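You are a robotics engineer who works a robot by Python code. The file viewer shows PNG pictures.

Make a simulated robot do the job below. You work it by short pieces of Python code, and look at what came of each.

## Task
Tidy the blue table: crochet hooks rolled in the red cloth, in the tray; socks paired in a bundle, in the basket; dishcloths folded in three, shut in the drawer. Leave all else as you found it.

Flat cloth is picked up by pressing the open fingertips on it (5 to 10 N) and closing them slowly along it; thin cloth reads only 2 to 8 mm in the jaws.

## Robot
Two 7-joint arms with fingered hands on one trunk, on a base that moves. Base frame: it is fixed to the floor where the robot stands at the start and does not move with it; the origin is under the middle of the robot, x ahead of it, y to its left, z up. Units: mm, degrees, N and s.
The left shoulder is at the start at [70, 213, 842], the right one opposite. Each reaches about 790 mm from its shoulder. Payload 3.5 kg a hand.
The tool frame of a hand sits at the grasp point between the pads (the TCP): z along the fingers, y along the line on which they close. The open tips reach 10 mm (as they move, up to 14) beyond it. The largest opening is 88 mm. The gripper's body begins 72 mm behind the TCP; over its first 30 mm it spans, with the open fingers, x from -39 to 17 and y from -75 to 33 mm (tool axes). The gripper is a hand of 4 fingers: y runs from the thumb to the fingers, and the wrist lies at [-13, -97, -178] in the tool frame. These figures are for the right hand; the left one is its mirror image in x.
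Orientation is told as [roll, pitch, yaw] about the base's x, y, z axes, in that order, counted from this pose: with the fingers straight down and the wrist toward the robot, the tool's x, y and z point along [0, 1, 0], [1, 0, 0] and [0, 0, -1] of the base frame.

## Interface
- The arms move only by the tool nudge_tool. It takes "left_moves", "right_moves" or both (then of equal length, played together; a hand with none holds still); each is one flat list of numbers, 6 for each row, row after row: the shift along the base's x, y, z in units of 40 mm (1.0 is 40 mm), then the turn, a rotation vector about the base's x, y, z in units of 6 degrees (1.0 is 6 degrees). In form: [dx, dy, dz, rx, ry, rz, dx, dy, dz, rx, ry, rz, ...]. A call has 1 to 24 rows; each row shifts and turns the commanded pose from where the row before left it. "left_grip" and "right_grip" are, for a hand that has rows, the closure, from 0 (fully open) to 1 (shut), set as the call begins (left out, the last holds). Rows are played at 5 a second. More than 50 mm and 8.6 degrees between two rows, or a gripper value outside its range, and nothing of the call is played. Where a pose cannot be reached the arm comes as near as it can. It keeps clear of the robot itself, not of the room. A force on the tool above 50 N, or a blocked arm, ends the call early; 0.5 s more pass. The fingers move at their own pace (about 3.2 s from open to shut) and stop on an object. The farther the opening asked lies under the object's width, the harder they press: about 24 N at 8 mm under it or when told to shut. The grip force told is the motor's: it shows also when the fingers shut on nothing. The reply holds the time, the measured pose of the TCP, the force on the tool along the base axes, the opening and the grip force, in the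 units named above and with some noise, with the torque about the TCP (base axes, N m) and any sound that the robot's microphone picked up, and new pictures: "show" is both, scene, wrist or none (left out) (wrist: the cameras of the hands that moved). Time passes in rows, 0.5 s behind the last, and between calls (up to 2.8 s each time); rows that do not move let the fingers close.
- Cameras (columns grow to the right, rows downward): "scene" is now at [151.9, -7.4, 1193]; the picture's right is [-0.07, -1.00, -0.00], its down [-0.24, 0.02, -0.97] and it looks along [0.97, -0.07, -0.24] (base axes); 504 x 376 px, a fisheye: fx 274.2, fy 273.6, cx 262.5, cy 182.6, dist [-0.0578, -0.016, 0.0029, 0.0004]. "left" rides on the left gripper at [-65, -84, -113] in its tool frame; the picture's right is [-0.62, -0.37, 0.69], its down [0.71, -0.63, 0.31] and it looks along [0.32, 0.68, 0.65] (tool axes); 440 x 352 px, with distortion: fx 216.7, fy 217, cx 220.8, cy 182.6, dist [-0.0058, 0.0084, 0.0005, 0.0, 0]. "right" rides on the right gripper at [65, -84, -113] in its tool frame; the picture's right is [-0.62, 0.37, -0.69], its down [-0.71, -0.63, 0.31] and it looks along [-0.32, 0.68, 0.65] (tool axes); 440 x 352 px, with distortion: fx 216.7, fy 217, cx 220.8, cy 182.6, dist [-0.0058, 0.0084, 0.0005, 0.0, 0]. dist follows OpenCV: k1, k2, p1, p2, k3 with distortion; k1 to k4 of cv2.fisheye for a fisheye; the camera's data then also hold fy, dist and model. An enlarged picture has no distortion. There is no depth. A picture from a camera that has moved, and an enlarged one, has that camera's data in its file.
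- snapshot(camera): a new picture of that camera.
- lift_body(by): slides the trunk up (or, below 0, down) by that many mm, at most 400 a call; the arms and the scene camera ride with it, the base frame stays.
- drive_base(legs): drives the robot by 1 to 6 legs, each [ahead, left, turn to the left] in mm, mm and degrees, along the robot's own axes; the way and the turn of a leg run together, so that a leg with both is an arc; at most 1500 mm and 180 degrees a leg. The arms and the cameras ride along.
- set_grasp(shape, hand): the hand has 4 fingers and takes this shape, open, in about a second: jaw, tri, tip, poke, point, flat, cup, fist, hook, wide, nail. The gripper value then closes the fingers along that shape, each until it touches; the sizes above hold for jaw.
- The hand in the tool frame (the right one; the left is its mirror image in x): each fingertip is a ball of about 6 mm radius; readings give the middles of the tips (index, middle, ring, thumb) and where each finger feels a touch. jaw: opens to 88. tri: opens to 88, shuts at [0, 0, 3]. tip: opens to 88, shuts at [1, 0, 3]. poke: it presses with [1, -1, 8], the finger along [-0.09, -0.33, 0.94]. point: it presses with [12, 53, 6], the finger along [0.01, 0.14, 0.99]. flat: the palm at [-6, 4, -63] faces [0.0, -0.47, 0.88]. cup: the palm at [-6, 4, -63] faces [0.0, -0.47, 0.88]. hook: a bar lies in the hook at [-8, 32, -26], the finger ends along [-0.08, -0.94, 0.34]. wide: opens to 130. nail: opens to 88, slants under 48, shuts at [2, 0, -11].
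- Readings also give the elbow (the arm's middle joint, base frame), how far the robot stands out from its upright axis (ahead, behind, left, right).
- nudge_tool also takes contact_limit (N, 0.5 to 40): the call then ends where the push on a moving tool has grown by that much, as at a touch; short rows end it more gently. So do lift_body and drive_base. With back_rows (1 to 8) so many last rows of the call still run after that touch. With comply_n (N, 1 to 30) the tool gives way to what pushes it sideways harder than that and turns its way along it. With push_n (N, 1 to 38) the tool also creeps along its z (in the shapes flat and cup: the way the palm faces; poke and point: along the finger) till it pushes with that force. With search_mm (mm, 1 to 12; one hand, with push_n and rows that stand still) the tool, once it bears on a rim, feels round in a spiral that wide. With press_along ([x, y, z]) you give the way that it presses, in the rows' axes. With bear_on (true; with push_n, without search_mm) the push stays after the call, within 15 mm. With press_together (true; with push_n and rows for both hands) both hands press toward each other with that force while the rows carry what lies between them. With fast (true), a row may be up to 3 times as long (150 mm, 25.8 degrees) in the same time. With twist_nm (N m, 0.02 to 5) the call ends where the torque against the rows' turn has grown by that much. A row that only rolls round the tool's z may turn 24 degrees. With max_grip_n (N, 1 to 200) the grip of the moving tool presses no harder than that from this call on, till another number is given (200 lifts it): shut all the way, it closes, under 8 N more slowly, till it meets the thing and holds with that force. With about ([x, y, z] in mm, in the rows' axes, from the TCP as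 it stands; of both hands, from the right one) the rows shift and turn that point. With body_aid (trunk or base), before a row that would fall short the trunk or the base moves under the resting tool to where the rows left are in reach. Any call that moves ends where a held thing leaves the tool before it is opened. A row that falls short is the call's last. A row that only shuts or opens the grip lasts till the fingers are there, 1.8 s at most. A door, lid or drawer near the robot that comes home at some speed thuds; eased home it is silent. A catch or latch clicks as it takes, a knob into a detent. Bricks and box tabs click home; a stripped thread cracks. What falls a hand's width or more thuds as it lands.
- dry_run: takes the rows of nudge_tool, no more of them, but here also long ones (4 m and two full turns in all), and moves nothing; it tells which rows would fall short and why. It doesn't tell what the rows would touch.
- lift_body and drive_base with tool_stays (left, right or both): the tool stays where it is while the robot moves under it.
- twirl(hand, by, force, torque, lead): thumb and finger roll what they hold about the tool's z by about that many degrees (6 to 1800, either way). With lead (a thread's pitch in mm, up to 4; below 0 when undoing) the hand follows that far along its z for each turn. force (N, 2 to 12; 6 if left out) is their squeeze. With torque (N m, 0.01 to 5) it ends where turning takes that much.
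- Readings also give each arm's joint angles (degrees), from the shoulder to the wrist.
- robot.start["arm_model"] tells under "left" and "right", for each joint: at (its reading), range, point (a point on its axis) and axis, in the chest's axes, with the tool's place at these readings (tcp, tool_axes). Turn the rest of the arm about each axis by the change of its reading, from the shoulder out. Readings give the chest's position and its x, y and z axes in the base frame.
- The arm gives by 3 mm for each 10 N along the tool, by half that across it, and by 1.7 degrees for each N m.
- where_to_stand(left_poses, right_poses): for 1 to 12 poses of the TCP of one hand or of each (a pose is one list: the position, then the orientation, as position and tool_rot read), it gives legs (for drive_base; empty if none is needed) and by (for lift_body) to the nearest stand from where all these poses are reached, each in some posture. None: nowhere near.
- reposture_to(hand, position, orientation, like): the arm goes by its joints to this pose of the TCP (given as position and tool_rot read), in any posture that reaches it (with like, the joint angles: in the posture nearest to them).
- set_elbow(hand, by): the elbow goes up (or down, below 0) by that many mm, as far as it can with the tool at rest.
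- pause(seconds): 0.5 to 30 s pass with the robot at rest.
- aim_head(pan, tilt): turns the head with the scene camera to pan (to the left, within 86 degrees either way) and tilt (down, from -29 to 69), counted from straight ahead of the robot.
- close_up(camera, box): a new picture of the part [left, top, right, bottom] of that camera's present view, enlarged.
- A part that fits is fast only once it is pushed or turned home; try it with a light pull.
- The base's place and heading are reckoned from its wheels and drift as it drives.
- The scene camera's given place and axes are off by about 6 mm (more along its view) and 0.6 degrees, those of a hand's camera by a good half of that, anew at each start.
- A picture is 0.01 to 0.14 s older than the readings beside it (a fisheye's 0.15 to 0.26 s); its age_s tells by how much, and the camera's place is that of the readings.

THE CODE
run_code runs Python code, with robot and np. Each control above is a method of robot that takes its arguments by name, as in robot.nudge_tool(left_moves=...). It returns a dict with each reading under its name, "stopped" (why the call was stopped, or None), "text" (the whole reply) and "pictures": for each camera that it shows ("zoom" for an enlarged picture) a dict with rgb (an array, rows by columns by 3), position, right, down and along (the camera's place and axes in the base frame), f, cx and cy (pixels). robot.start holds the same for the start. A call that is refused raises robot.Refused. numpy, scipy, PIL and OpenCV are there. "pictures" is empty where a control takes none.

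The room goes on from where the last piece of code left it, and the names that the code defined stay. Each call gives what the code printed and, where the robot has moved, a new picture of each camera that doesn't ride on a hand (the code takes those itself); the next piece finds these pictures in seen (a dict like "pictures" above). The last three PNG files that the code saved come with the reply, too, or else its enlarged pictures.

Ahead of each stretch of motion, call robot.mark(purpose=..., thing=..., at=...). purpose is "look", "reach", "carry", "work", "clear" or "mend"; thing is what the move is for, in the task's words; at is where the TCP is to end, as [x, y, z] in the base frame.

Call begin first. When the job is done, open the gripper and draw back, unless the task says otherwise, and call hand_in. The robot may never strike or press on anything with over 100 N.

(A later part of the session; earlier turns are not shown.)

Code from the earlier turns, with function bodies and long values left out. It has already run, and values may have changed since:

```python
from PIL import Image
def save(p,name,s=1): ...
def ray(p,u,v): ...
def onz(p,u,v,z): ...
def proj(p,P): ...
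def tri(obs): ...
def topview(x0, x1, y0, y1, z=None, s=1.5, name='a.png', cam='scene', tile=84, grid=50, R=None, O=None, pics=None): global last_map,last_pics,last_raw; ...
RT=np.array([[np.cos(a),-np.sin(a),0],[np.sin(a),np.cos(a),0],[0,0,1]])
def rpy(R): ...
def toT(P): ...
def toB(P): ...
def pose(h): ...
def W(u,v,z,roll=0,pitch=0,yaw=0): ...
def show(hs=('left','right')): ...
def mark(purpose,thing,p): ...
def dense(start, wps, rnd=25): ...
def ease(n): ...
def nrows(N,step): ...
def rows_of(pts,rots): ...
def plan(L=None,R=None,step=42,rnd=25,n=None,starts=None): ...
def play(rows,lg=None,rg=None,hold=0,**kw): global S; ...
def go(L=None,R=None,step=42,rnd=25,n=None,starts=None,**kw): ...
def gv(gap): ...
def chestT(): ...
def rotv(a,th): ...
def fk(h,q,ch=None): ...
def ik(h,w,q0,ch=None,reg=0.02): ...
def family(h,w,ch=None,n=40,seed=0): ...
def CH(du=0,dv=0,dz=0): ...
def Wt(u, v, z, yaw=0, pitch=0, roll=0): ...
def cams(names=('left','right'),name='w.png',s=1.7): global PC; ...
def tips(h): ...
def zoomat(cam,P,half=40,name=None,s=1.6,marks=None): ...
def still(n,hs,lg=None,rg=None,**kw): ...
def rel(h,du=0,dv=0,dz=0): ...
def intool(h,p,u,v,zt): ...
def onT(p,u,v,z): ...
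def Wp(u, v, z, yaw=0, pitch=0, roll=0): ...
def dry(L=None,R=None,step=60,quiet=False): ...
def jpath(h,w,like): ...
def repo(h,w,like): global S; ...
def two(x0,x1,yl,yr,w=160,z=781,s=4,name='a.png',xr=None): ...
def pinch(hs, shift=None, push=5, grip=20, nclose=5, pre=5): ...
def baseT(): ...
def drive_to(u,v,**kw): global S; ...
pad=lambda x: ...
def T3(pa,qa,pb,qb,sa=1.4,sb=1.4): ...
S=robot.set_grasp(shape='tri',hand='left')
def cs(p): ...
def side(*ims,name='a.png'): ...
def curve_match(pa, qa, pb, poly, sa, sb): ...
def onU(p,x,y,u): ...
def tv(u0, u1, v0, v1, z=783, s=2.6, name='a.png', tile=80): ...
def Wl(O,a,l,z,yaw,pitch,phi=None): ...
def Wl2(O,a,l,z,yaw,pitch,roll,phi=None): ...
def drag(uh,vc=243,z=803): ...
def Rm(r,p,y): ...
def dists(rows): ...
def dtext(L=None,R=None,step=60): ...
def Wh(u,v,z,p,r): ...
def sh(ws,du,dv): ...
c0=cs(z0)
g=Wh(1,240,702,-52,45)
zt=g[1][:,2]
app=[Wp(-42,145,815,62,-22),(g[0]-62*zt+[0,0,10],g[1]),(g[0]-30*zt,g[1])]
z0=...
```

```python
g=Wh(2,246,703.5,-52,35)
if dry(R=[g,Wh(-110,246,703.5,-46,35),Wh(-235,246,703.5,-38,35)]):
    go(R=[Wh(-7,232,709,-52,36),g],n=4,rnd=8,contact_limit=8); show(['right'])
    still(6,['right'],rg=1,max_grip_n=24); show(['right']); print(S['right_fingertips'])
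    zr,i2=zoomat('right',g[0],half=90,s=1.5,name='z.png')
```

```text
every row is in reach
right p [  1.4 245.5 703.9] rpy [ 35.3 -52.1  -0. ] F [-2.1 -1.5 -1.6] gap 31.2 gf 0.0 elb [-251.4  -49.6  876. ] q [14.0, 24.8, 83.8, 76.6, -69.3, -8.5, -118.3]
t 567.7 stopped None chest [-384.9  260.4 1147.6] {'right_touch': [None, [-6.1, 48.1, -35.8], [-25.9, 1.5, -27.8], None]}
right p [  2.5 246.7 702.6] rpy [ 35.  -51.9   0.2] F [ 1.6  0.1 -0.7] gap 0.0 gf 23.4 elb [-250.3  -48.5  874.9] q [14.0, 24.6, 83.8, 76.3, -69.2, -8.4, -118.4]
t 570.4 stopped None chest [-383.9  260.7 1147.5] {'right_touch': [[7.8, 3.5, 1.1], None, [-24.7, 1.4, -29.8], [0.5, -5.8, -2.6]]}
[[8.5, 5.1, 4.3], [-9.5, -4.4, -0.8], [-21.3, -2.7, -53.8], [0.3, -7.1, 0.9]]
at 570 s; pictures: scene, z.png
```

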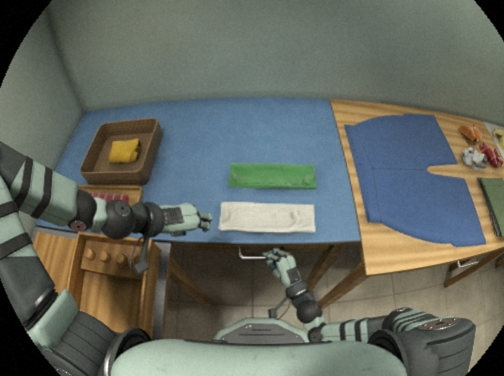

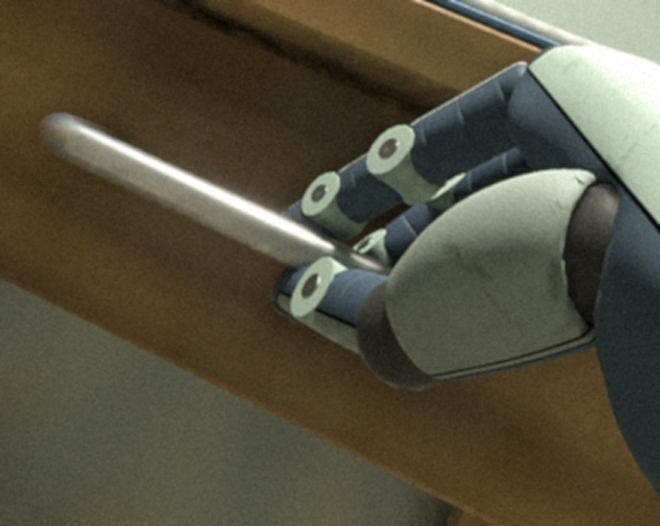

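```python
p0=pose('right')[0].copy(); print(p0)
for p2 in (-52,-44,-38):
    R=[Wh(-60,p0[1],p0[2],-52,35),Wh(-238,p0[1],p0[2],p2,35)]
    t=dtext(R=R); print(p2,t)
    if 'short' not in t: break
mark('work','drawer',R[-1][0])
rows=plan(R=R,n=20)
play(rows,contact_limit=20,comply_n=6); show(['right']); print(S['right_fingertips']); print([l for l in S['text'].split('\n') if 'sound' in l])
tv(-300,140,20,500,670,2,'top.png')
cams()
```

```text
[  2.5 246.7 702.6]
-52 right hand would fall short: row 5 (row 5: the arm would meet the robot's body; short by 12.0 mm and 0.0 degrees; the last pose is in reach with the trunk moved by -50.0 mm; with body_aid the robot looks for a place from which the rows are in reach)
-44 right hand would fall short: row 6 (row 6: the arm would meet the robot's body; short by 11.0 mm and 0.0 degrees; another posture of the arm reaches the last pose; with body_aid the robot looks for a place from which the rows are in reach)
-38 every row is in reach
right p [-202.5  245.8  701.1] rpy [ 35.3 -41.8  -0.6] F [ 1.4 -2.1 -6.9] gap 0.0 gf 23.9 elb [-399.1  -74.4  889.9] q [-18.1, 29.9, 92.0, 94.0, -68.1, -21.8, -137.8]
t 579.6 stopped None chest [-385.3  260.2 1146.8] {'right_touch': [[8.7, 1.8, 0.8], None, [-24.9, -0.5, -30.9], [0.2, -6.8, -4.2]]}
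[[9.2, 3.1, 3.9], [-7.8, -4.6, -1.2], [-21.0, -3.2, -54.4], [0.0, -8.1, 2.7]]
[]
at 580 s; pictures: scene, top.png, w.png
```

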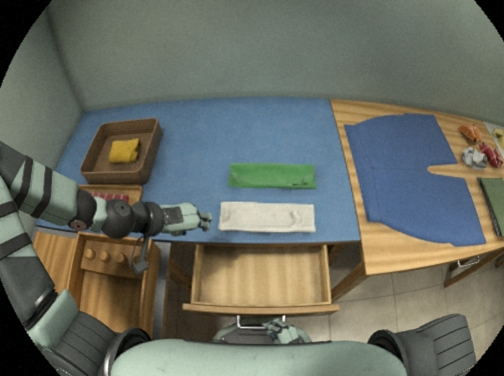

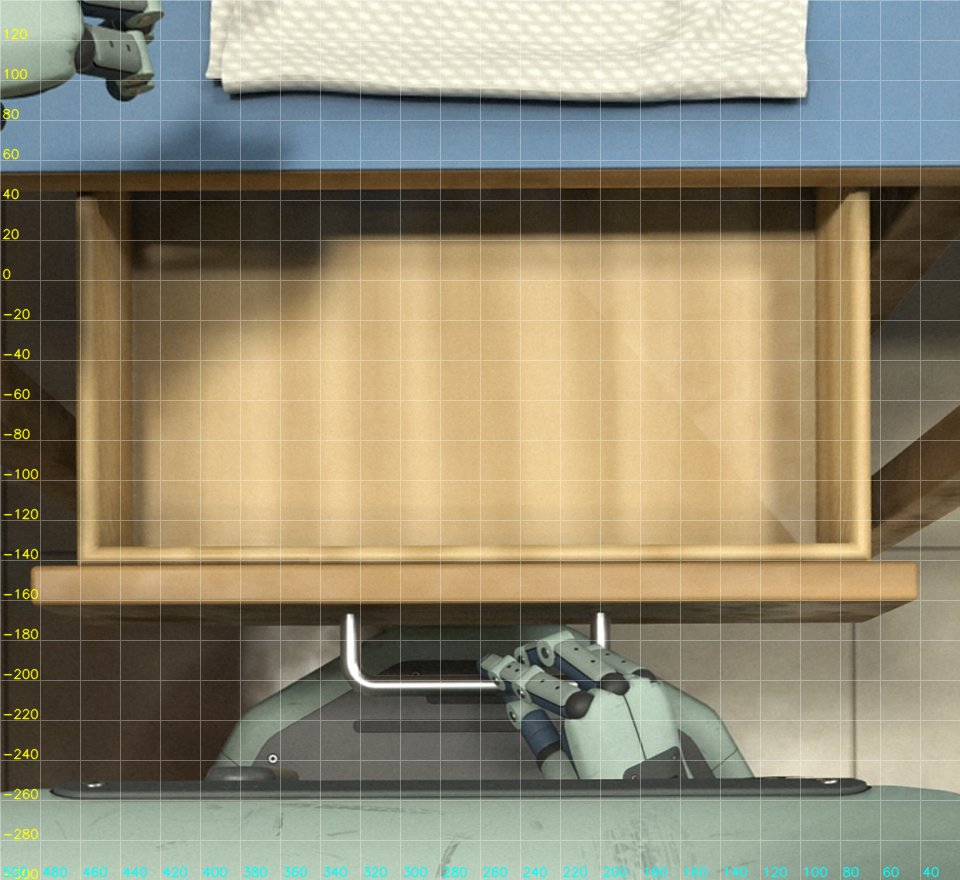

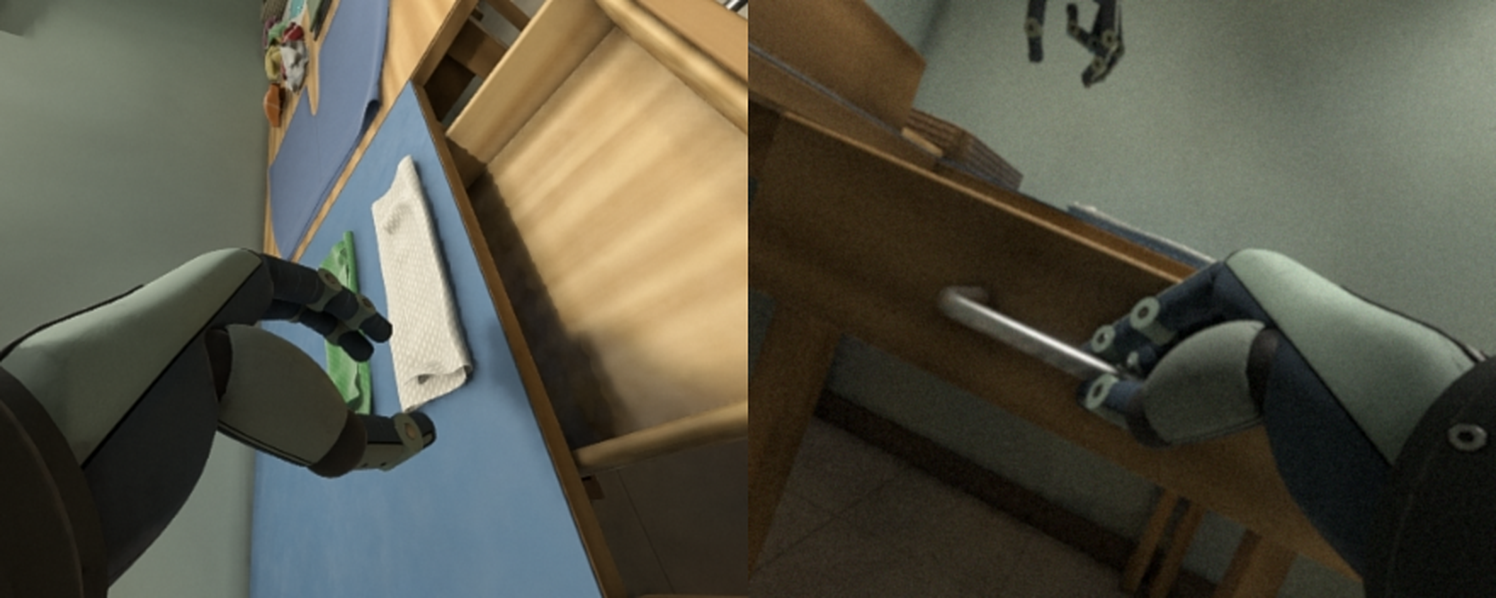

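```python
print(S['text'][:300]); 
p0=pose('right')[0].copy()
R=[Wh(-241,p0[1]+0.3,p0[2]-0.8,-39,35)]
t=dtext(R=R); print(t)
if 'short' not in t:
    play(plan(R=R,n=5),contact_limit=12); show(['right'])
    tv(-300,140,20,500,670,2,'top.png')
    zl,i1=zoomat('left',[-60,260,680],half=170,s=2,name='z.png')
```

```text
time_s: 579.6
left_position: [870.6, 263.5, 900.3]
left_tool_rot: [13.9, -5.4, -64.6]
left_force: [-0.7, -1.1, -0.1]
left_moment: [0.12, -0.09, 0.09]
left_finger_gap: 36.4
left_gripper_force: 0.0
left_shape: tri
left_fingertips: [[-7.7, 24.4, 3.2], [7.2, 23.9, 2.2], [21.1, -5.6, -47.0], [0.4, -24.6,
every row is in reach
right p [-241.   245.9  700.2] rpy [ 34.8 -38.8   0.2] F [ 0.7 -2.6 -6.9] gap 0.0 gf 23.7 elb [-490.9  -62.1  934. ] q [-42.7, 26.2, 123.4, 99.2, -37.9, -33.4, -152.3]
t 582.5 stopped None chest [-385.7  260.3 1147.5] {'right_touch': [[9.0, 1.6, 0.9], None, [-25.1, 0.2, -30.9], [0.0, -7.4, -4.5]]}
at 582 s; pictures: scene, top.png, z.png
```

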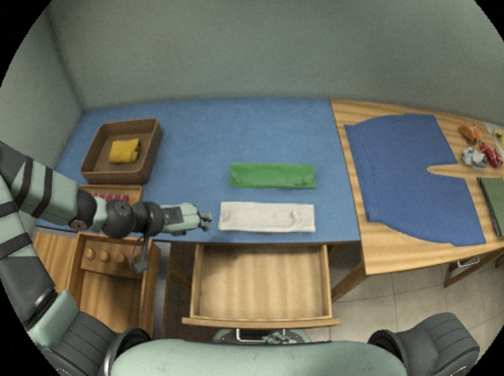

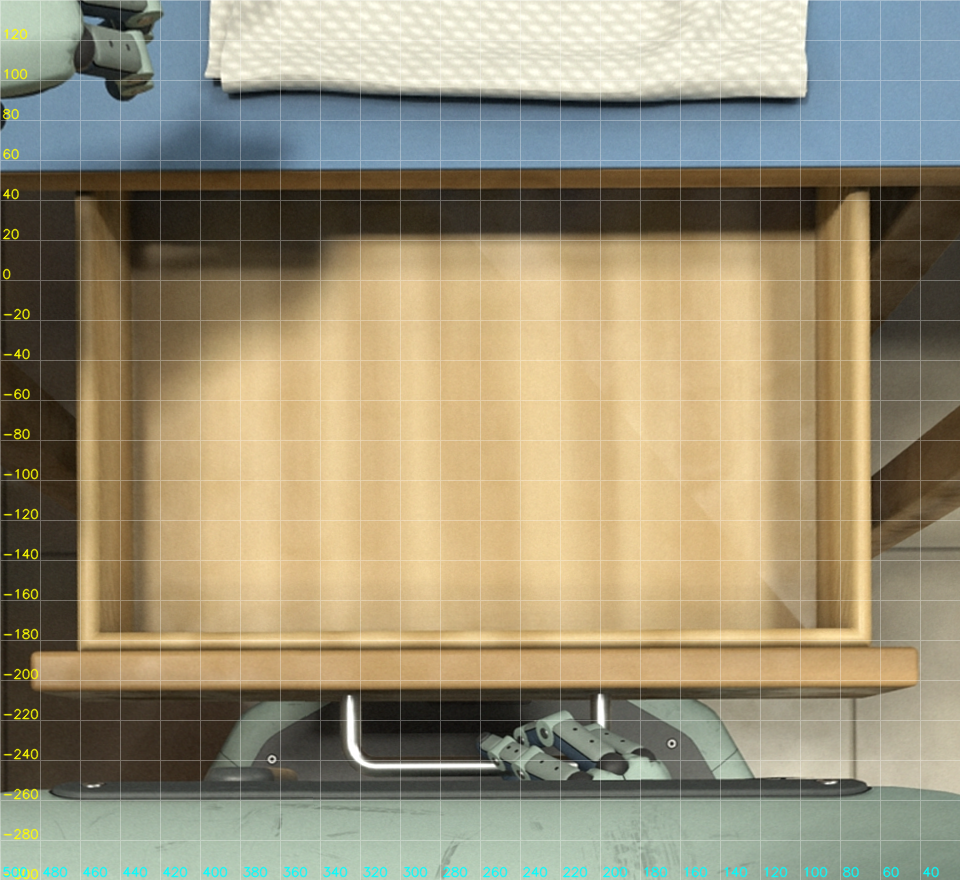

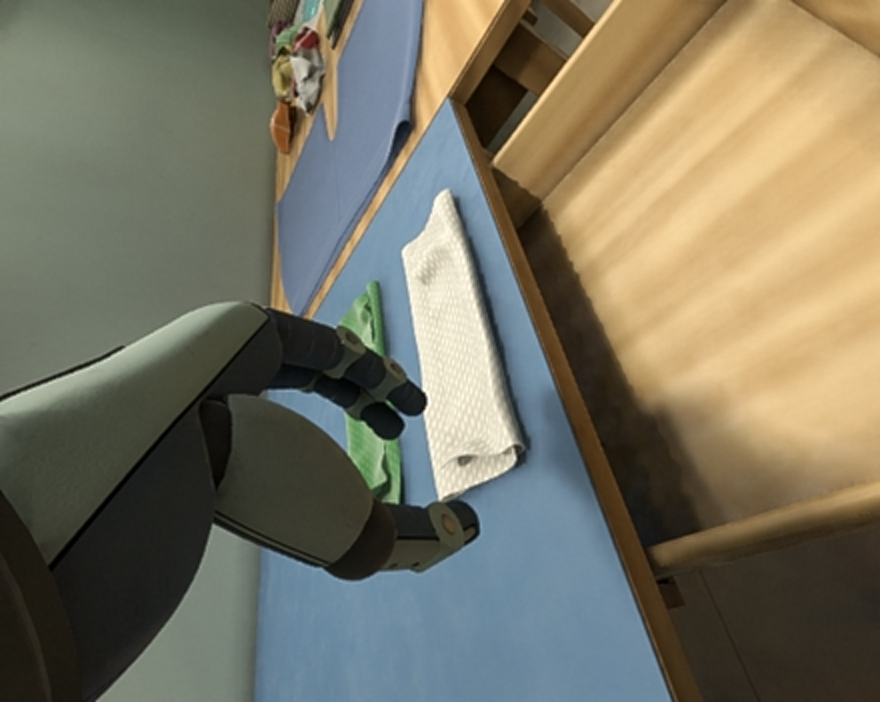

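```python
z0,i4=zoomat('scene',[-90,260,690],half=85,s=1.8,name='z2.png'); c0=cs(z0)
cam=toT(np.array(c0['position'])); print(cam)
for z in (650,660,670,680):
    vh=cam[1]+(92-cam[1])*(cam[2]-z)/(cam[2]-670)
    print(z,'head v',round(vh,1),'left',np.round(onT(zl,545/2,200/2,z)),np.round(onT(zl,725/2,2/2,z)))
for z in (730,740,750):
    vh=cam[1]+(74-cam[1])*(cam[2]-z)/(cam[2]-670)
    print(z,'top inner edge head v',round(vh,1),'left',np.round(onT(zl,505/2,165/2,z)), 'front wall u',round(cam[0]+(-175-cam[0])*(cam[2]-z)/(cam[2]-670),1))
p,Rr=pose('right')
R=[(p-26*Rr[:,2]+[-4,0,3],Rr),Wh(-262,165,760,-25,32),Wp(-225,110,835,45,-12),Wp(-100,115,870,75,-5),Wp(40,148,850,90,0),Wp(78,155,822,90,0)]
print(dtext(R=R,step=45))
```

```text
[-254.1  258.  1433.4]
650 head v 87.7 left [ 35.  63. 650.] [-163.   62.  650.]
660 head v 89.8 left [ 30.  75. 660.] [-162.   74.  660.]
670 head v 92.0 left [ 25.  87. 670.] [-161.   86.  670.]
680 head v 94.2 left [ 20.  99. 680.] [-160.   98.  680.]
730 top inner edge head v 88.5 left [ 17.  79. 730.] front wall u -181.2
740 top inner edge head v 90.9 left [ 12.  95. 740.] front wall u -182.3
750 top inner edge head v 93.3 left [  6. 110. 750.] front wall u -183.3
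right hand would fall short: row 7, 8, 9, 10, 11, 12, 13, 14 (row 7: joint 4, 7 at its end (1 is at the shoulder); short by 14.0 mm and 7.0 degrees; another posture of the arm reaches the last pose; with body_aid the robot looks for a place from which the rows
at 582 s; pictures: scene, z2.png
```

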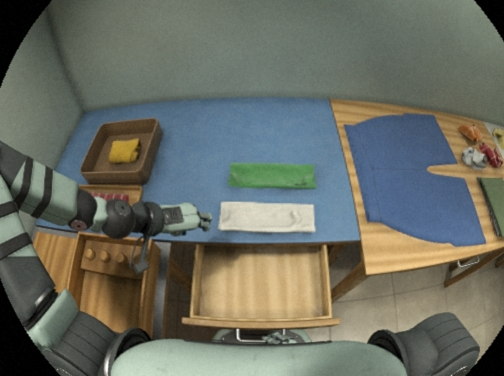

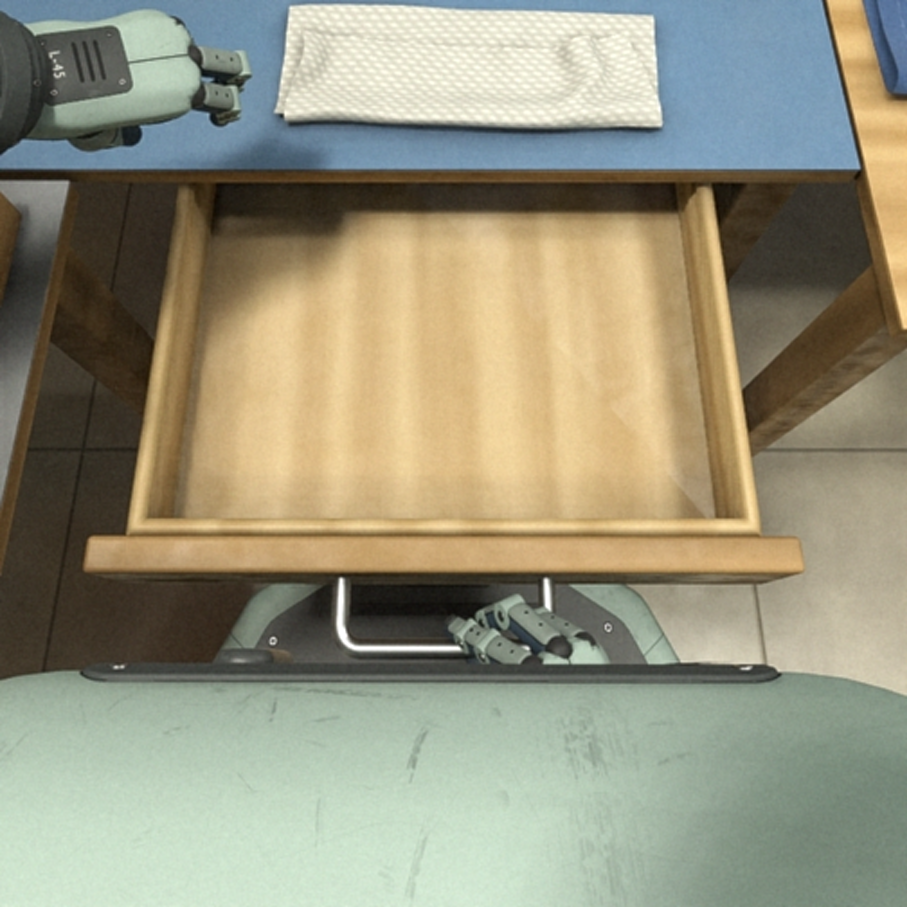

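```python
p,Rr=pose('right')
first=(p-24*Rr[:,2]+[-4,0,3],Rr)
cands={
'a':[first,Wh(-258,190,785,-42,38),Wh(-130,185,800,-45,40),Wp(-20,160,830,62,-22),Wp(50,152,840,88,-4),Wp(78,155,822,90,0)],
'b':[first,Wh(-258,170,785,-40,42),Wh(-130,150,800,-38,45),Wh(-30,150,820,-25,40),Wp(50,152,840,80,-6),Wp(78,155,822,90,0)],
'c':[first,Wh(-255,150,785,-35,40),Wh(-130,140,800,-25,35),Wp(-20,150,830,50,-10),Wp(50,152,840,85,-4),Wp(78,155,822,90,0)],
}
for k,R in cands.items(): print(k,len(plan(R=R,step=45)['right']),dtext(R=R,step=45))
```

```text
a 20 every row is in reach
b 21 every row is in reach
c 20 every row is in reach
at 582 s; pictures: scene
```

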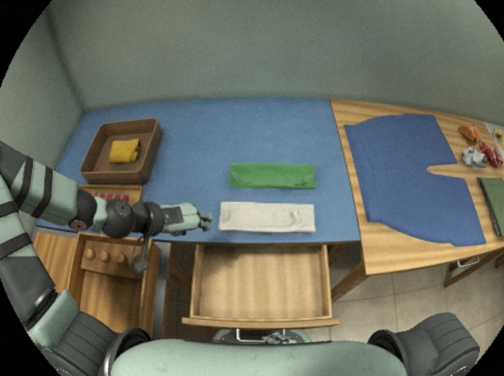

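```python
mark('clear','drawer handle',[-255,150,785])
still(5,['right'],rg=gv(40)); show(['right'])
p,Rr=pose('right'); first=(p-24*Rr[:,2]+[-4,0,3],Rr)
R=[first,Wh(-255,150,788,-35,40),Wh(-130,140,803,-25,35),Wp(-20,150,835,50,-10),Wp(55,160,842,85,-4),Wp(82,163,820,90,0)]
L=[Wp(20,385,890,-78,-10),Wp(70,335,850,-88,-2),Wp(83,329,818,-90,0)]
if dry(L,R,step=45):
    mark('reach','white dishcloth',[82,163,795])
    rows=plan(L,R,45); n=len(rows['right']); k=11
    play({h:r[:k] for h,r in rows.items()},lg=gv(40)); show(['right'])
    if toT(S['right_elbow'])[2]>900 and not S['stopped']:
        play({h:r[k:] for h,r in rows.items()})
    show(['left','right'])
    tv(-60,300,60,420,782,2.5,'top.png')
    cams()
```

```text
right p [-240.6  246.   699.9] rpy [ 34.7 -39.    0. ] F [-0.6 -0.1  0.6] gap 40.0 gf 0.1 elb [-490.   -61.   934.1] q [-42.5, 26.0, 123.3, 98.9, -38.3, -33.6, -152.1]
t 586.3 stopped None chest [-386.2  260.7 1147.5] {'right_touch': [None, None, [-27.4, 6.3, -25.9], None]}
every row is in reach
right p [-66.5 145.9 822.6] rpy [  7.4 -18.   32.4] F [-0.5 -0.3  0.1] gap 40.0 gf 0.1 elb [-286.6 -223.7 1033. ] q [6.9, 71.4, 119.4, 144.1, -8.2, 36.9, -126.1]
t 589.6 stopped None chest [-384.4  259.6 1147.8] {}
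left p [ 83.4 329.  817.5] rpy [  0.2  -0.1 -89.8] F [-0.4 -1.1  0.1] gap 39.6 gf 0.0 elb [ -40.8  528.  1238. ] q [113.3, 12.1, 16.7, 94.9, -18.3, -20.9, -87.7]
right p [ 80.4 164.  821.2] rpy [ 0.7  0.4 90.2] F [-0.6 -0.3  0. ] gap 40.0 gf 0.1 elb [ -84.9 -111.9 1052. ] q [64.7, 38.0, 112.2, 89.0, 69.3, -6.1, -134.9]
t 592.6 stopped None chest [-382.9  259.9 1148.3] {}
at 593 s; pictures: scene, top.png, w.png
```

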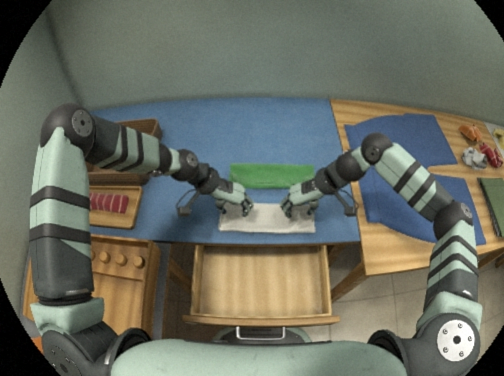

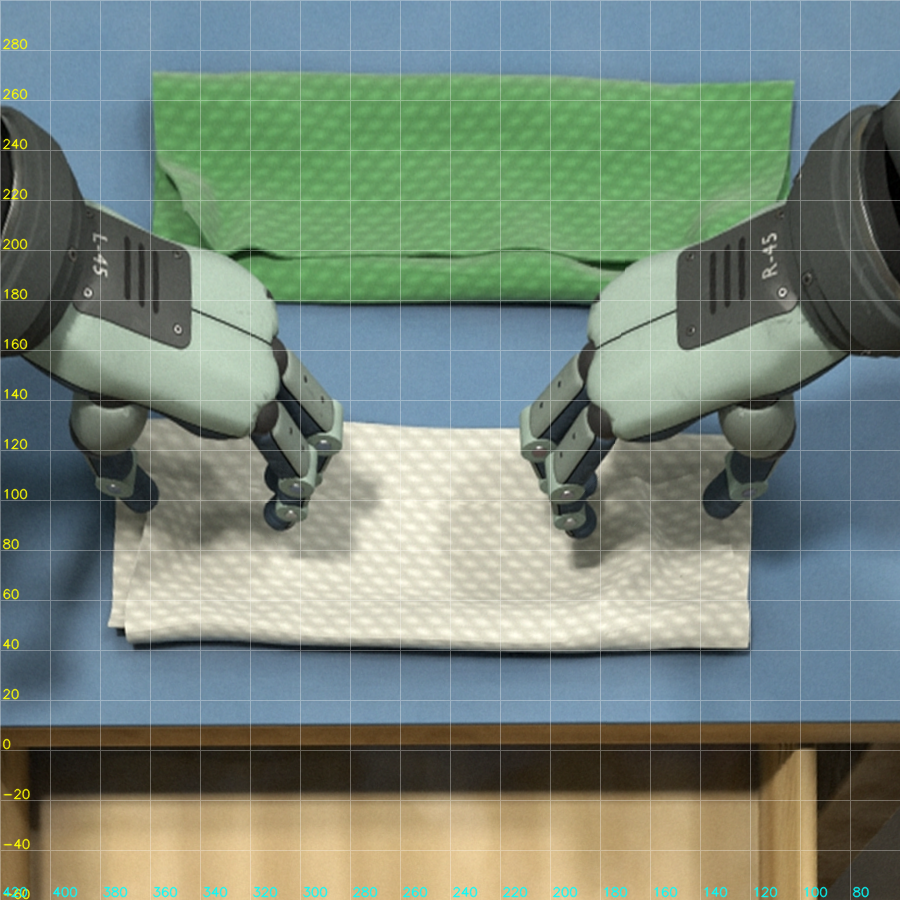

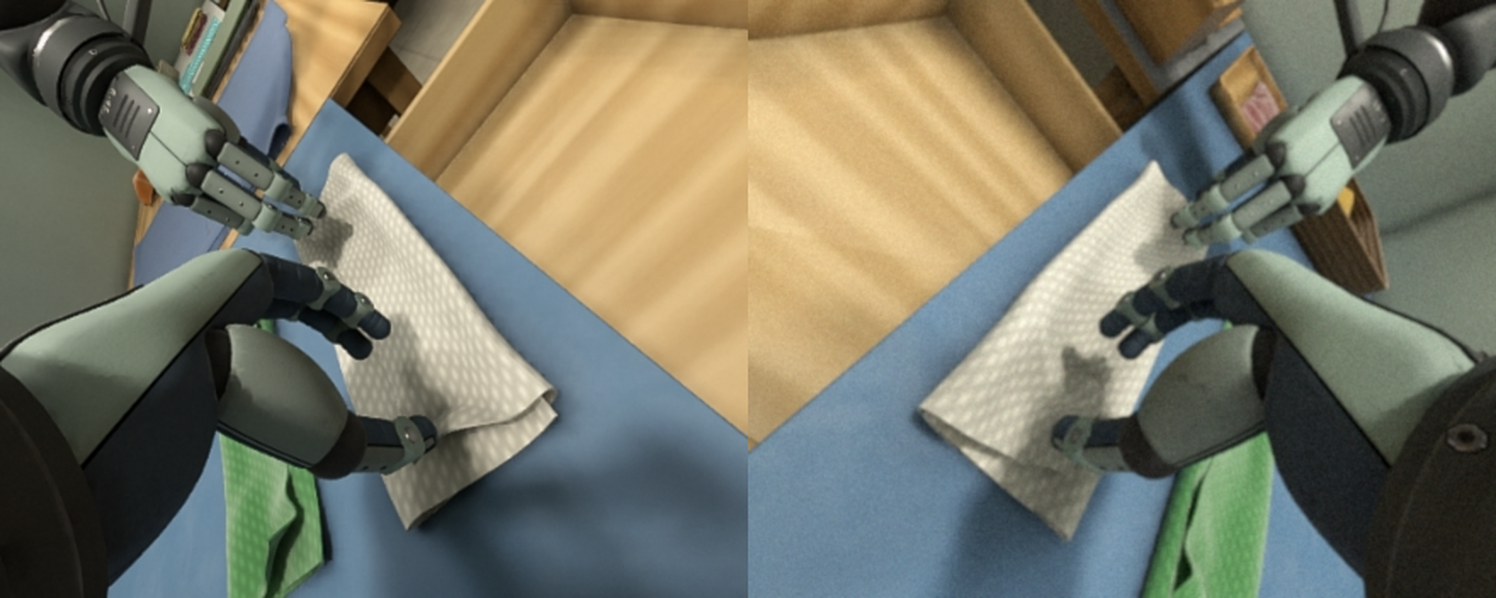

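```python
def carry(u0,vl,vr,ud,dv,zl=790,zr=794,p0=0):
    pts=[(u0,0,zl+12,p0),(u0-12,0.05,zl+45,p0),(u0+(ud-u0)*0.55,0.6,zl+52,p0/2),(ud,1,zl-20,0),(ud,1,706,0)]
    return [Wp(u,vl+dv*t,z,-90,p) for u,t,z,p in pts],[Wp(u,vr+dv*t,z+zr-zl,90,p) for u,t,z,p in pts]
L,R=carry(82,309,183,-135,14)
print(dtext([Wp(83,329,796,-90)]+L+[Wp(-135,323,683,-90),Wp(-135,348,683,-90)],[Wp(82,163,799,90)]+R+[Wp(-135,197,687,90),Wp(-135,172,687,90)],step=45))
```

```text
every row is in reach
at 593 s; pictures: scene
```

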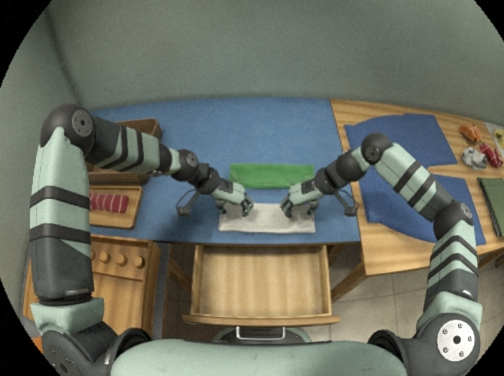

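```python
go([Wp(83,329,799,-90)],[Wp(82,164,802,90)],n=3)
pinch(['left','right'],shift={'left':[0,-20,0],'right':[0,20,0]},push=6,grip=18,nclose=7,pre=4); print(S['left_fingertips'],S['right_fingertips'])
mark('carry','white dishcloth',[-135,323,683])
go([rel('left',-3,1,28)],[rel('right',-3,-1,28)],n=4)
show(['left','right'])
tv(-60,300,60,420,782,2.5,'top.png')
z1,i1=zoomat('left',pose('left')[0],half=100,s=1.7); z2,i2=zoomat('right',pose('right')[0],half=100,s=1.7); Image.fromarray(np.hstack([i1,i2])).save('z.png')
```

```text
left p [ 82.5 328.8 791.1] rpy [  0.2  -0.2 -90.3] F [-0.3 -1.4  3.6] gap 40.0 gf 0.0 elb [ -34.2  524.3 1215. ] q [108.7, 11.3, 16.3, 91.7, -19.2, -20.0, -89.2]
right p [ 81.6 163.8 793.3] rpy [-0.3  0.3 90.1] F [-0.4 -0.1  1.1] gap 40.0 gf 0.1 elb [ -88.8 -110.5 1041.9] q [62.5, 37.7, 109.8, 86.9, 65.2, -5.1, -138.3]
t 595.4 stopped None chest [-383.2  259.8 1148.4] {}
left p [ 82.4 309.2 791.9] rpy [ -0.1  -0.1 -90.4] F [-1.2 -0.6  5.2] gap 0.0 gf 17.8 elb [ -31.4  512.  1213.1] q [108.1, 8.9, 18.0, 90.6, -18.3, -19.6, -87.0]
right p [ 81.8 185.3 792.9] rpy [-0.4  0.2 90.2] F [-1.6 -0.6  7.3] gap 0.0 gf 17.5 elb [ -81.4  -97.2 1038.9] q [63.0, 34.9, 108.8, 86.2, 64.3, -3.8, -136.6]
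t 597.9 stopped None chest [-384.2  260.1 1148.1] {}
[[-3.9, 1.3, 2.5], [5.7, 2.0, 2.9], [21.1, -6.0, -49.8], [1.2, -12.8, 3.0]] [[8.1, 0.9, 3.0], [-7.2, 1.4, 3.2], [-20.9, -4.5, -49.0], [-0.7, -14.5, 3.7]]
left p [ 79.2 310.  817.1] rpy [ -0.2   0.  -90.3] F [-0.5 -2.6  0.1] gap 0.0 gf 17.7 elb [ -38.3  514.6 1237. ] q [112.9, 9.6, 17.9, 94.7, -17.9, -19.9, -85.9]
right p [ 79.  183.4 818.4] rpy [-0.3  0.3 90.1] F [-0.8  1.2  0.2] gap 0.0 gf 18.1 elb [ -80.2 -104.3 1052.1] q [65.4, 36.5, 109.7, 90.3, 66.4, -4.5, -132.6]
t 599.3 stopped None chest [-382.7  259.7 1148.1] {}
at 601 s; pictures: scene, top.png, z.png
```

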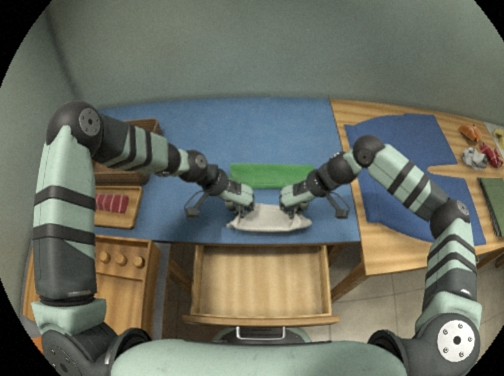

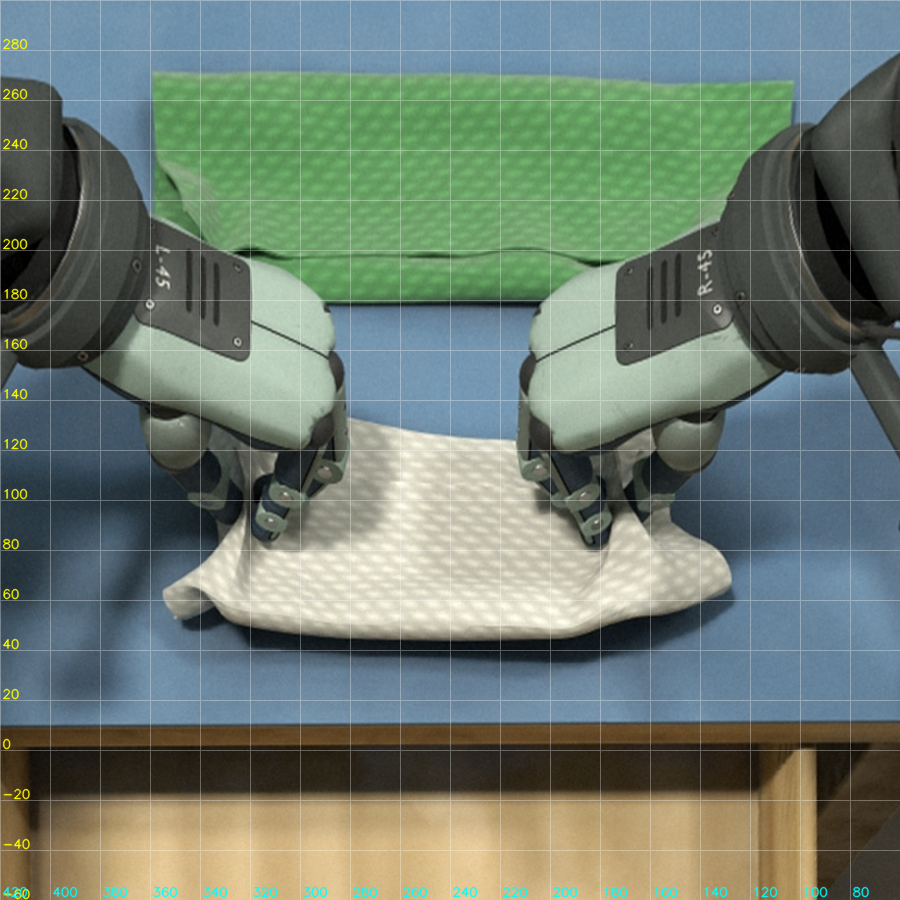

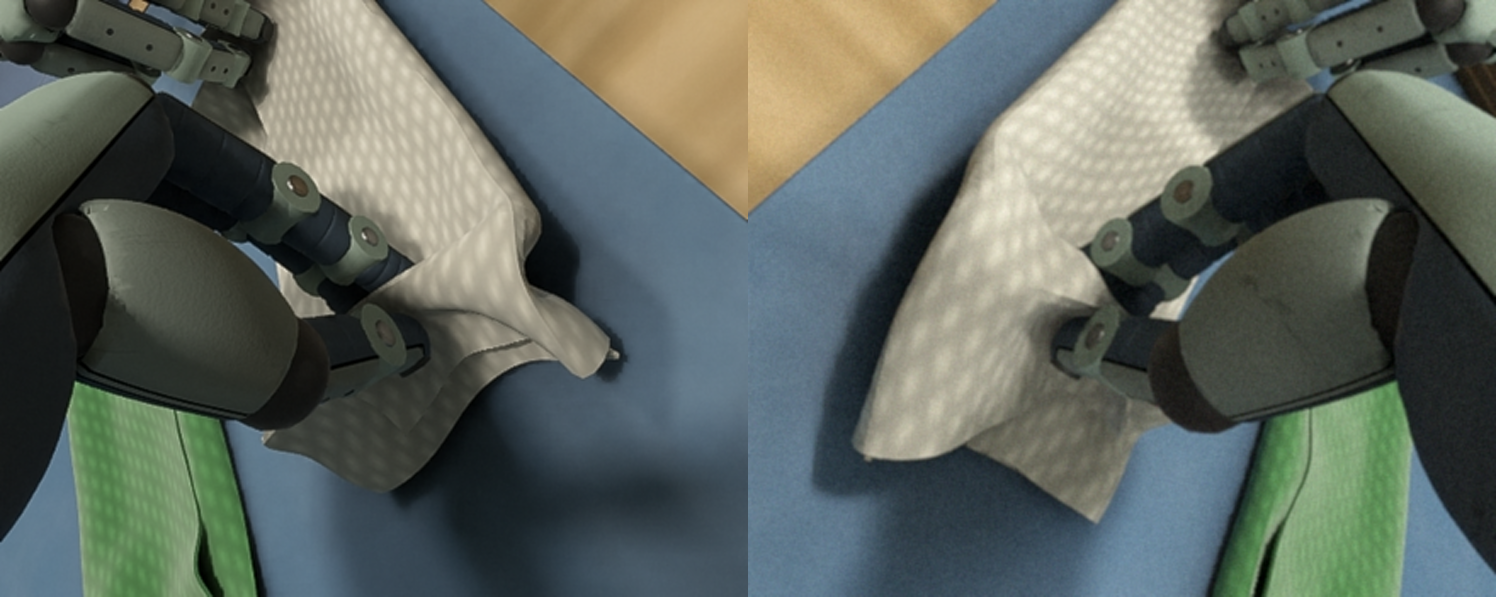

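```python
vl=pose('left')[0][1]; vr=pose('right')[0][1]
L=[Wp(62,vl+1,848,-90),Wp(-40,vl+9,850,-90),Wp(-125,vl+14,810,-90),Wp(-133,vl+14,745,-90)]
R=[Wp(62,vr+2,849,90),Wp(-40,vr+10,851,90),Wp(-125,vr+15,811,90),Wp(-133,vr+15,746,90)]
if dry(L,R,step=45):
    rows=plan(L,R,26); k=4
    play({h:r[:k] for h,r in rows.items()})
    z1,i1=zoomat('left',pose('left')[0],half=110,s=1.7); z2,i2=zoomat('right',pose('right')[0],half=110,s=1.7); Image.fromarray(np.hstack([i1,i2])).save('z.png')
    show(['left','right'])
    rest={h:r[k:] for h,r in rows.items()}
```

```text
every row is in reach
left p [ 13.3 314.8 849.1] rpy [ -0.1   0.1 -89.7] F [-0.2 -2.3 -0.1] gap 0.0 gf 17.3 elb [ -60.2  525.9 1284. ] q [123.3, 11.7, 16.3, 114.3, -17.3, -10.4, -87.4]
right p [ 11.9 188.6 850. ] rpy [-0.1 -0.2 90.1] F [-0.4  0.9 -0.2] gap 0.0 gf 17.9 elb [-103.3 -135.  1052.1] q [62.8, 43.4, 113.8, 112.0, 67.7, -0.4, -118.7]
t 604.1 stopped None chest [-383.7  259.6 1148.1] {}
at 604 s; pictures: scene, z.png
```

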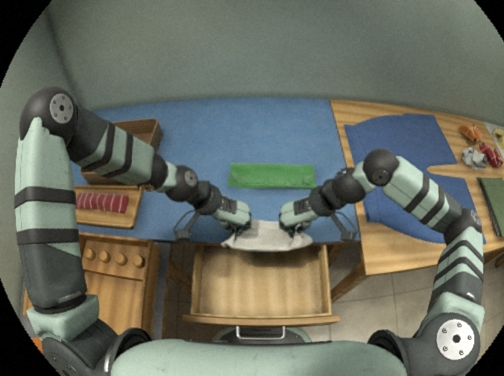

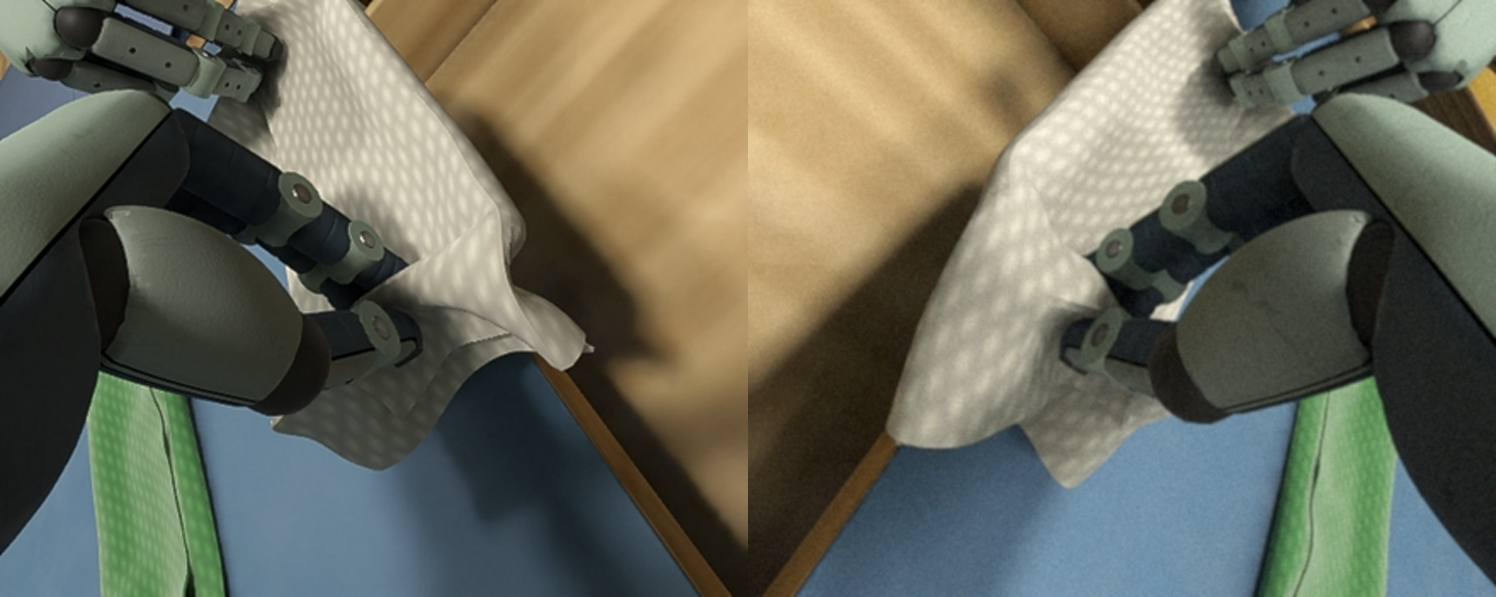

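```python
L=[Wp(-60,vl+11,842,-90),Wp(-125,vl+14,805,-90),Wp(-133,vl+14,745,-90),Wp(-133,vl+14,696,-90)]
R=[Wp(-60,vr+12,843,90),Wp(-125,vr+15,806,90),Wp(-133,vr+15,746,90),Wp(-133,vr+15,697,90)]
if dry(L,R,step=45):
    go(L,R,step=28)
    show(['left','right'])
    still(5,['left','right'],push_n=3); show(['left','right'])
    tv(-220,60,60,460,676,2.3,'top.png')
    z1,i1=zoomat('left',pose('left')[0],half=110,s=1.7); z2,i2=zoomat('right',pose('right')[0],half=110,s=1.7); Image.fromarray(np.hstack([i1,i2])).save('z.png')
```

```text
every row is in reach
left p [-133.7  324.2  695.8] rpy [  0.2   0.1 -90.3] F [-0.4 -1.8  0. ] gap 0.0 gf 17.9 elb [ -28.6  530.9 1126. ] q [91.2, 12.1, 12.2, 120.7, -25.3, 19.8, -112.4]
right p [-132.9  198.3  697.1] rpy [ 0.1 -0.2 89.8] F [-0.3  0.7  0.3] gap 0.0 gf 17.4 elb [-194.9 -154.   967. ] q [31.8, 48.4, 104.2, 120.2, 42.8, 23.1, -139.2]
t 606.7 stopped None chest [-384.   259.7 1147.7] {}
left p [-133.6  323.8  692.1] rpy [  0.2   0.1 -90.2] F [-0.2 -1.7  0.1] gap 0.0 gf 18.5 elb [ -28.7  529.8 1122. ] q [90.5, 12.0, 12.3, 120.0, -25.4, 19.8, -112.4]
right p [-132.5  198.3  693.6] rpy [ 0.1 -0.2 89.7] F [0.3 0.5 0.9] gap 0.0 gf 18.1 elb [-194.5 -152.8  966. ] q [31.6, 48.2, 103.9, 119.4, 42.3, 23.0, -139.9]
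t 607.9 stopped None chest [-384.1  259.6 1147.7] {}
at 608 s; pictures: scene, top.png, z.png
```

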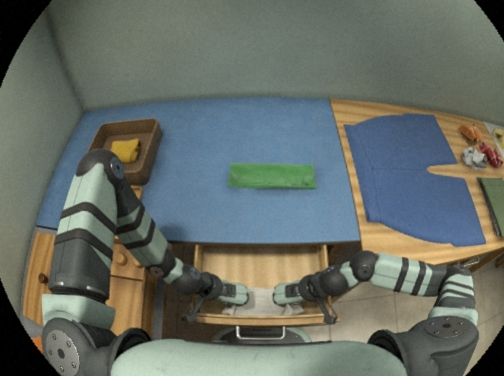

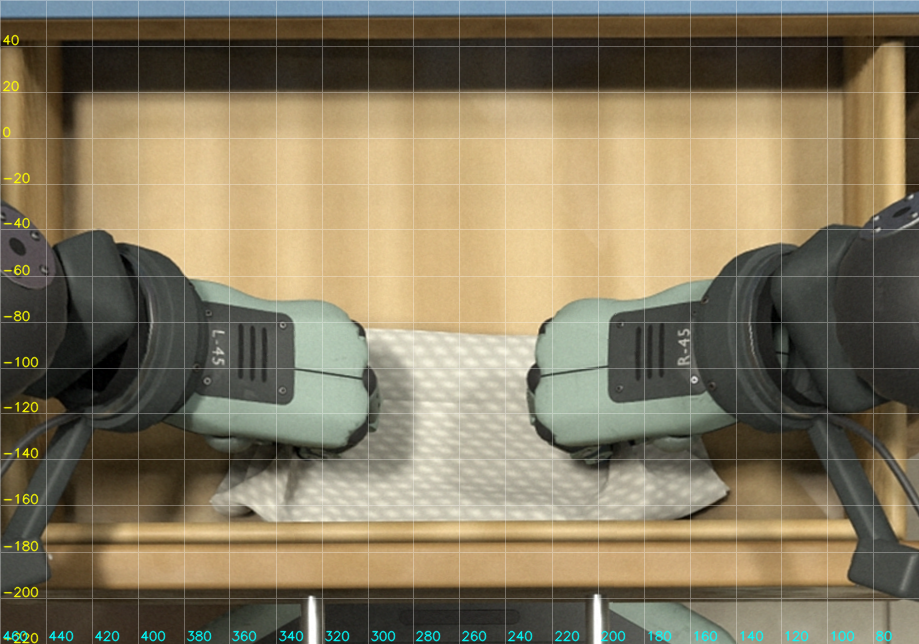

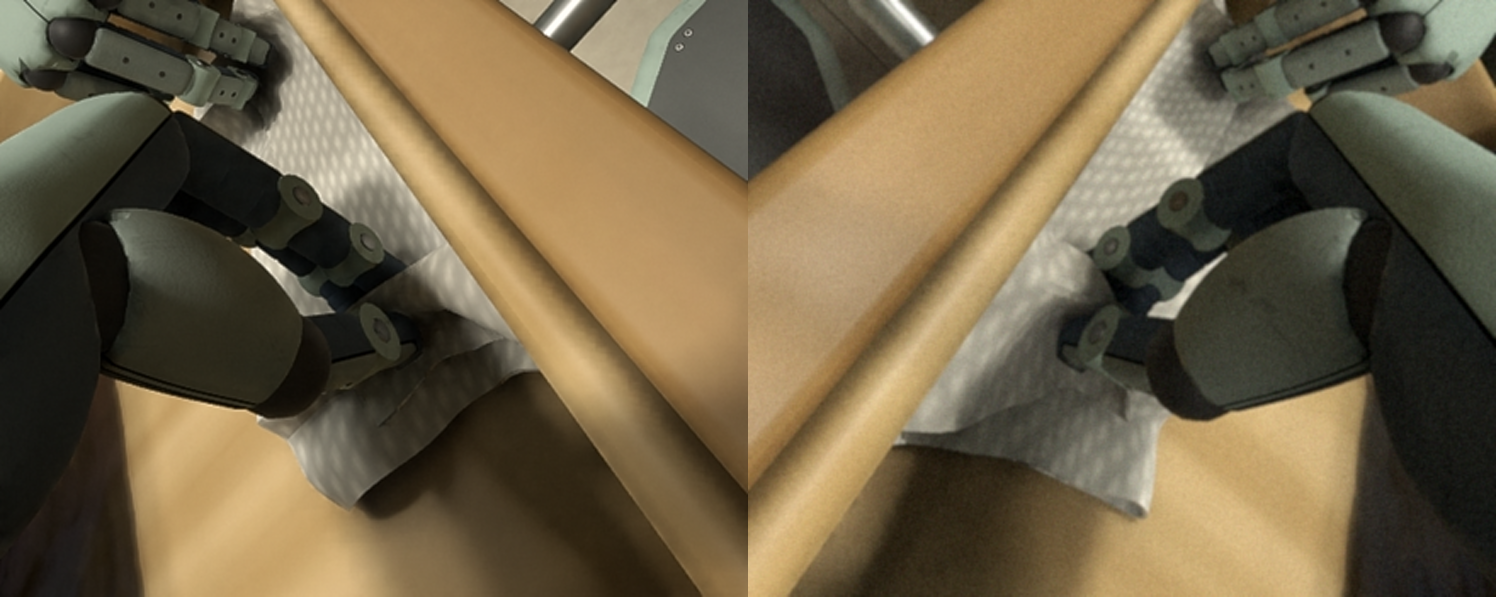

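```python
go([rel('left',0,0,-12)],[rel('right',0,0,-12)],n=6,contact_limit=2.5); show(['left','right'])
still(3,['left','right'],push_n=4); show(['left','right'])
```

```text
STOPPED: stopped in row 4 (left hand): the force on the tool changed by as much as was asked; the commanded pose now lies on the row's line, as far along as the tool got
left p [-133.4  323.7  686.8] rpy [  0.3   0.1 -90.2] F [ 0.  -0.9  2.1] gap 0.0 gf 17.5 elb [ -28.9  528.9 1117. ] q [89.6, 11.8, 12.3, 118.9, -25.5, 19.6, -112.5]
right p [-133.3  198.2  689.1] rpy [ 0.1 -0.1 89.7] F [-0.6 -0.1  0.6] gap 0.0 gf 17.7 elb [-195.6 -152.6  964.9] q [31.3, 48.0, 103.4, 118.7, 41.4, 22.9, -140.7]
t 609.3 stopped stopped in row 4 (left hand): the force on the tool changed by as much as was asked; the commanded pose now lies on the row's line, as far along as the tool got chest [-384.2  259.7 1147.6] {}
left p [-133.7  324.   686.5] rpy [  0.3   0.  -90.2] F [ 0.4 -1.4  3.4] gap 0.0 gf 17.6 elb [ -28.7  529.9 1117.2] q [89.5, 11.9, 12.2, 118.8, -25.7, 19.6, -112.6]
right p [-132.5  198.1  687.6] rpy [ 0.  -0.1 89.8] F [-0.6 -0.1  3.2] gap 0.0 gf 18.2 elb [-195.6 -152.6  964.9] q [31.3, 48.0, 103.3, 118.4, 41.2, 22.7, -141.1]
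t 610.0 stopped None chest [-384.8  259.5 1147.7] {}
at 610 s; pictures: scene
```

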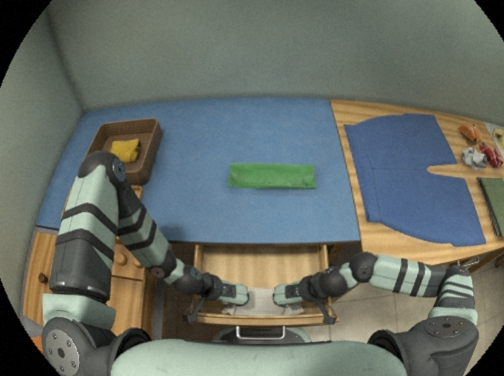

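```python
def unpinch(gap=46,push=4,n=8):
    rows={}
    for h,sg in (('left',1),('right',-1)):
        d=RT@np.array([0,sg*gap/2,0.])/40/n
        rows[h]=[[0.]*6]+[[float(d[0]),float(d[1]),0.,0.,0.,0.]]*n
    play(rows,lg=gv(gap),rg=gv(gap),hold=1,push_n=push)
    show(['left','right'])
mark('carry','white dishcloth',[-133,347,686])
unpinch()
z1,i1=zoomat('left',pose('left')[0],half=110,s=1.7); z2,i2=zoomat('right',pose('right')[0],half=110,s=1.7); Image.fromarray(np.hstack([i1,i2])).save('z.png')
tv(-220,60,60,460,676,2.3,'top.png')
```

```text
left p [-133.3  344.4  685. ] rpy [  0.4  -0.2 -90.3] F [ 0.  -4.7  4.9] gap 20.0 gf 0.8 elb [ -32.1  545.  1117. ] q [89.6, 14.8, 9.3, 118.9, -28.1, 17.2, -116.2]
right p [-133.3  175.4  686.4] rpy [ 0.  -0.4 89.7] F [-0.4  2.3  3.4] gap 32.4 gf 0.5 elb [-204.4 -168.   977. ] q [31.2, 52.2, 102.9, 118.8, 39.4, 19.4, -143.2]
t 614.0 stopped None chest [-385.   259.2 1147.6] {}
at 614 s; pictures: scene, z.png, top.png
```

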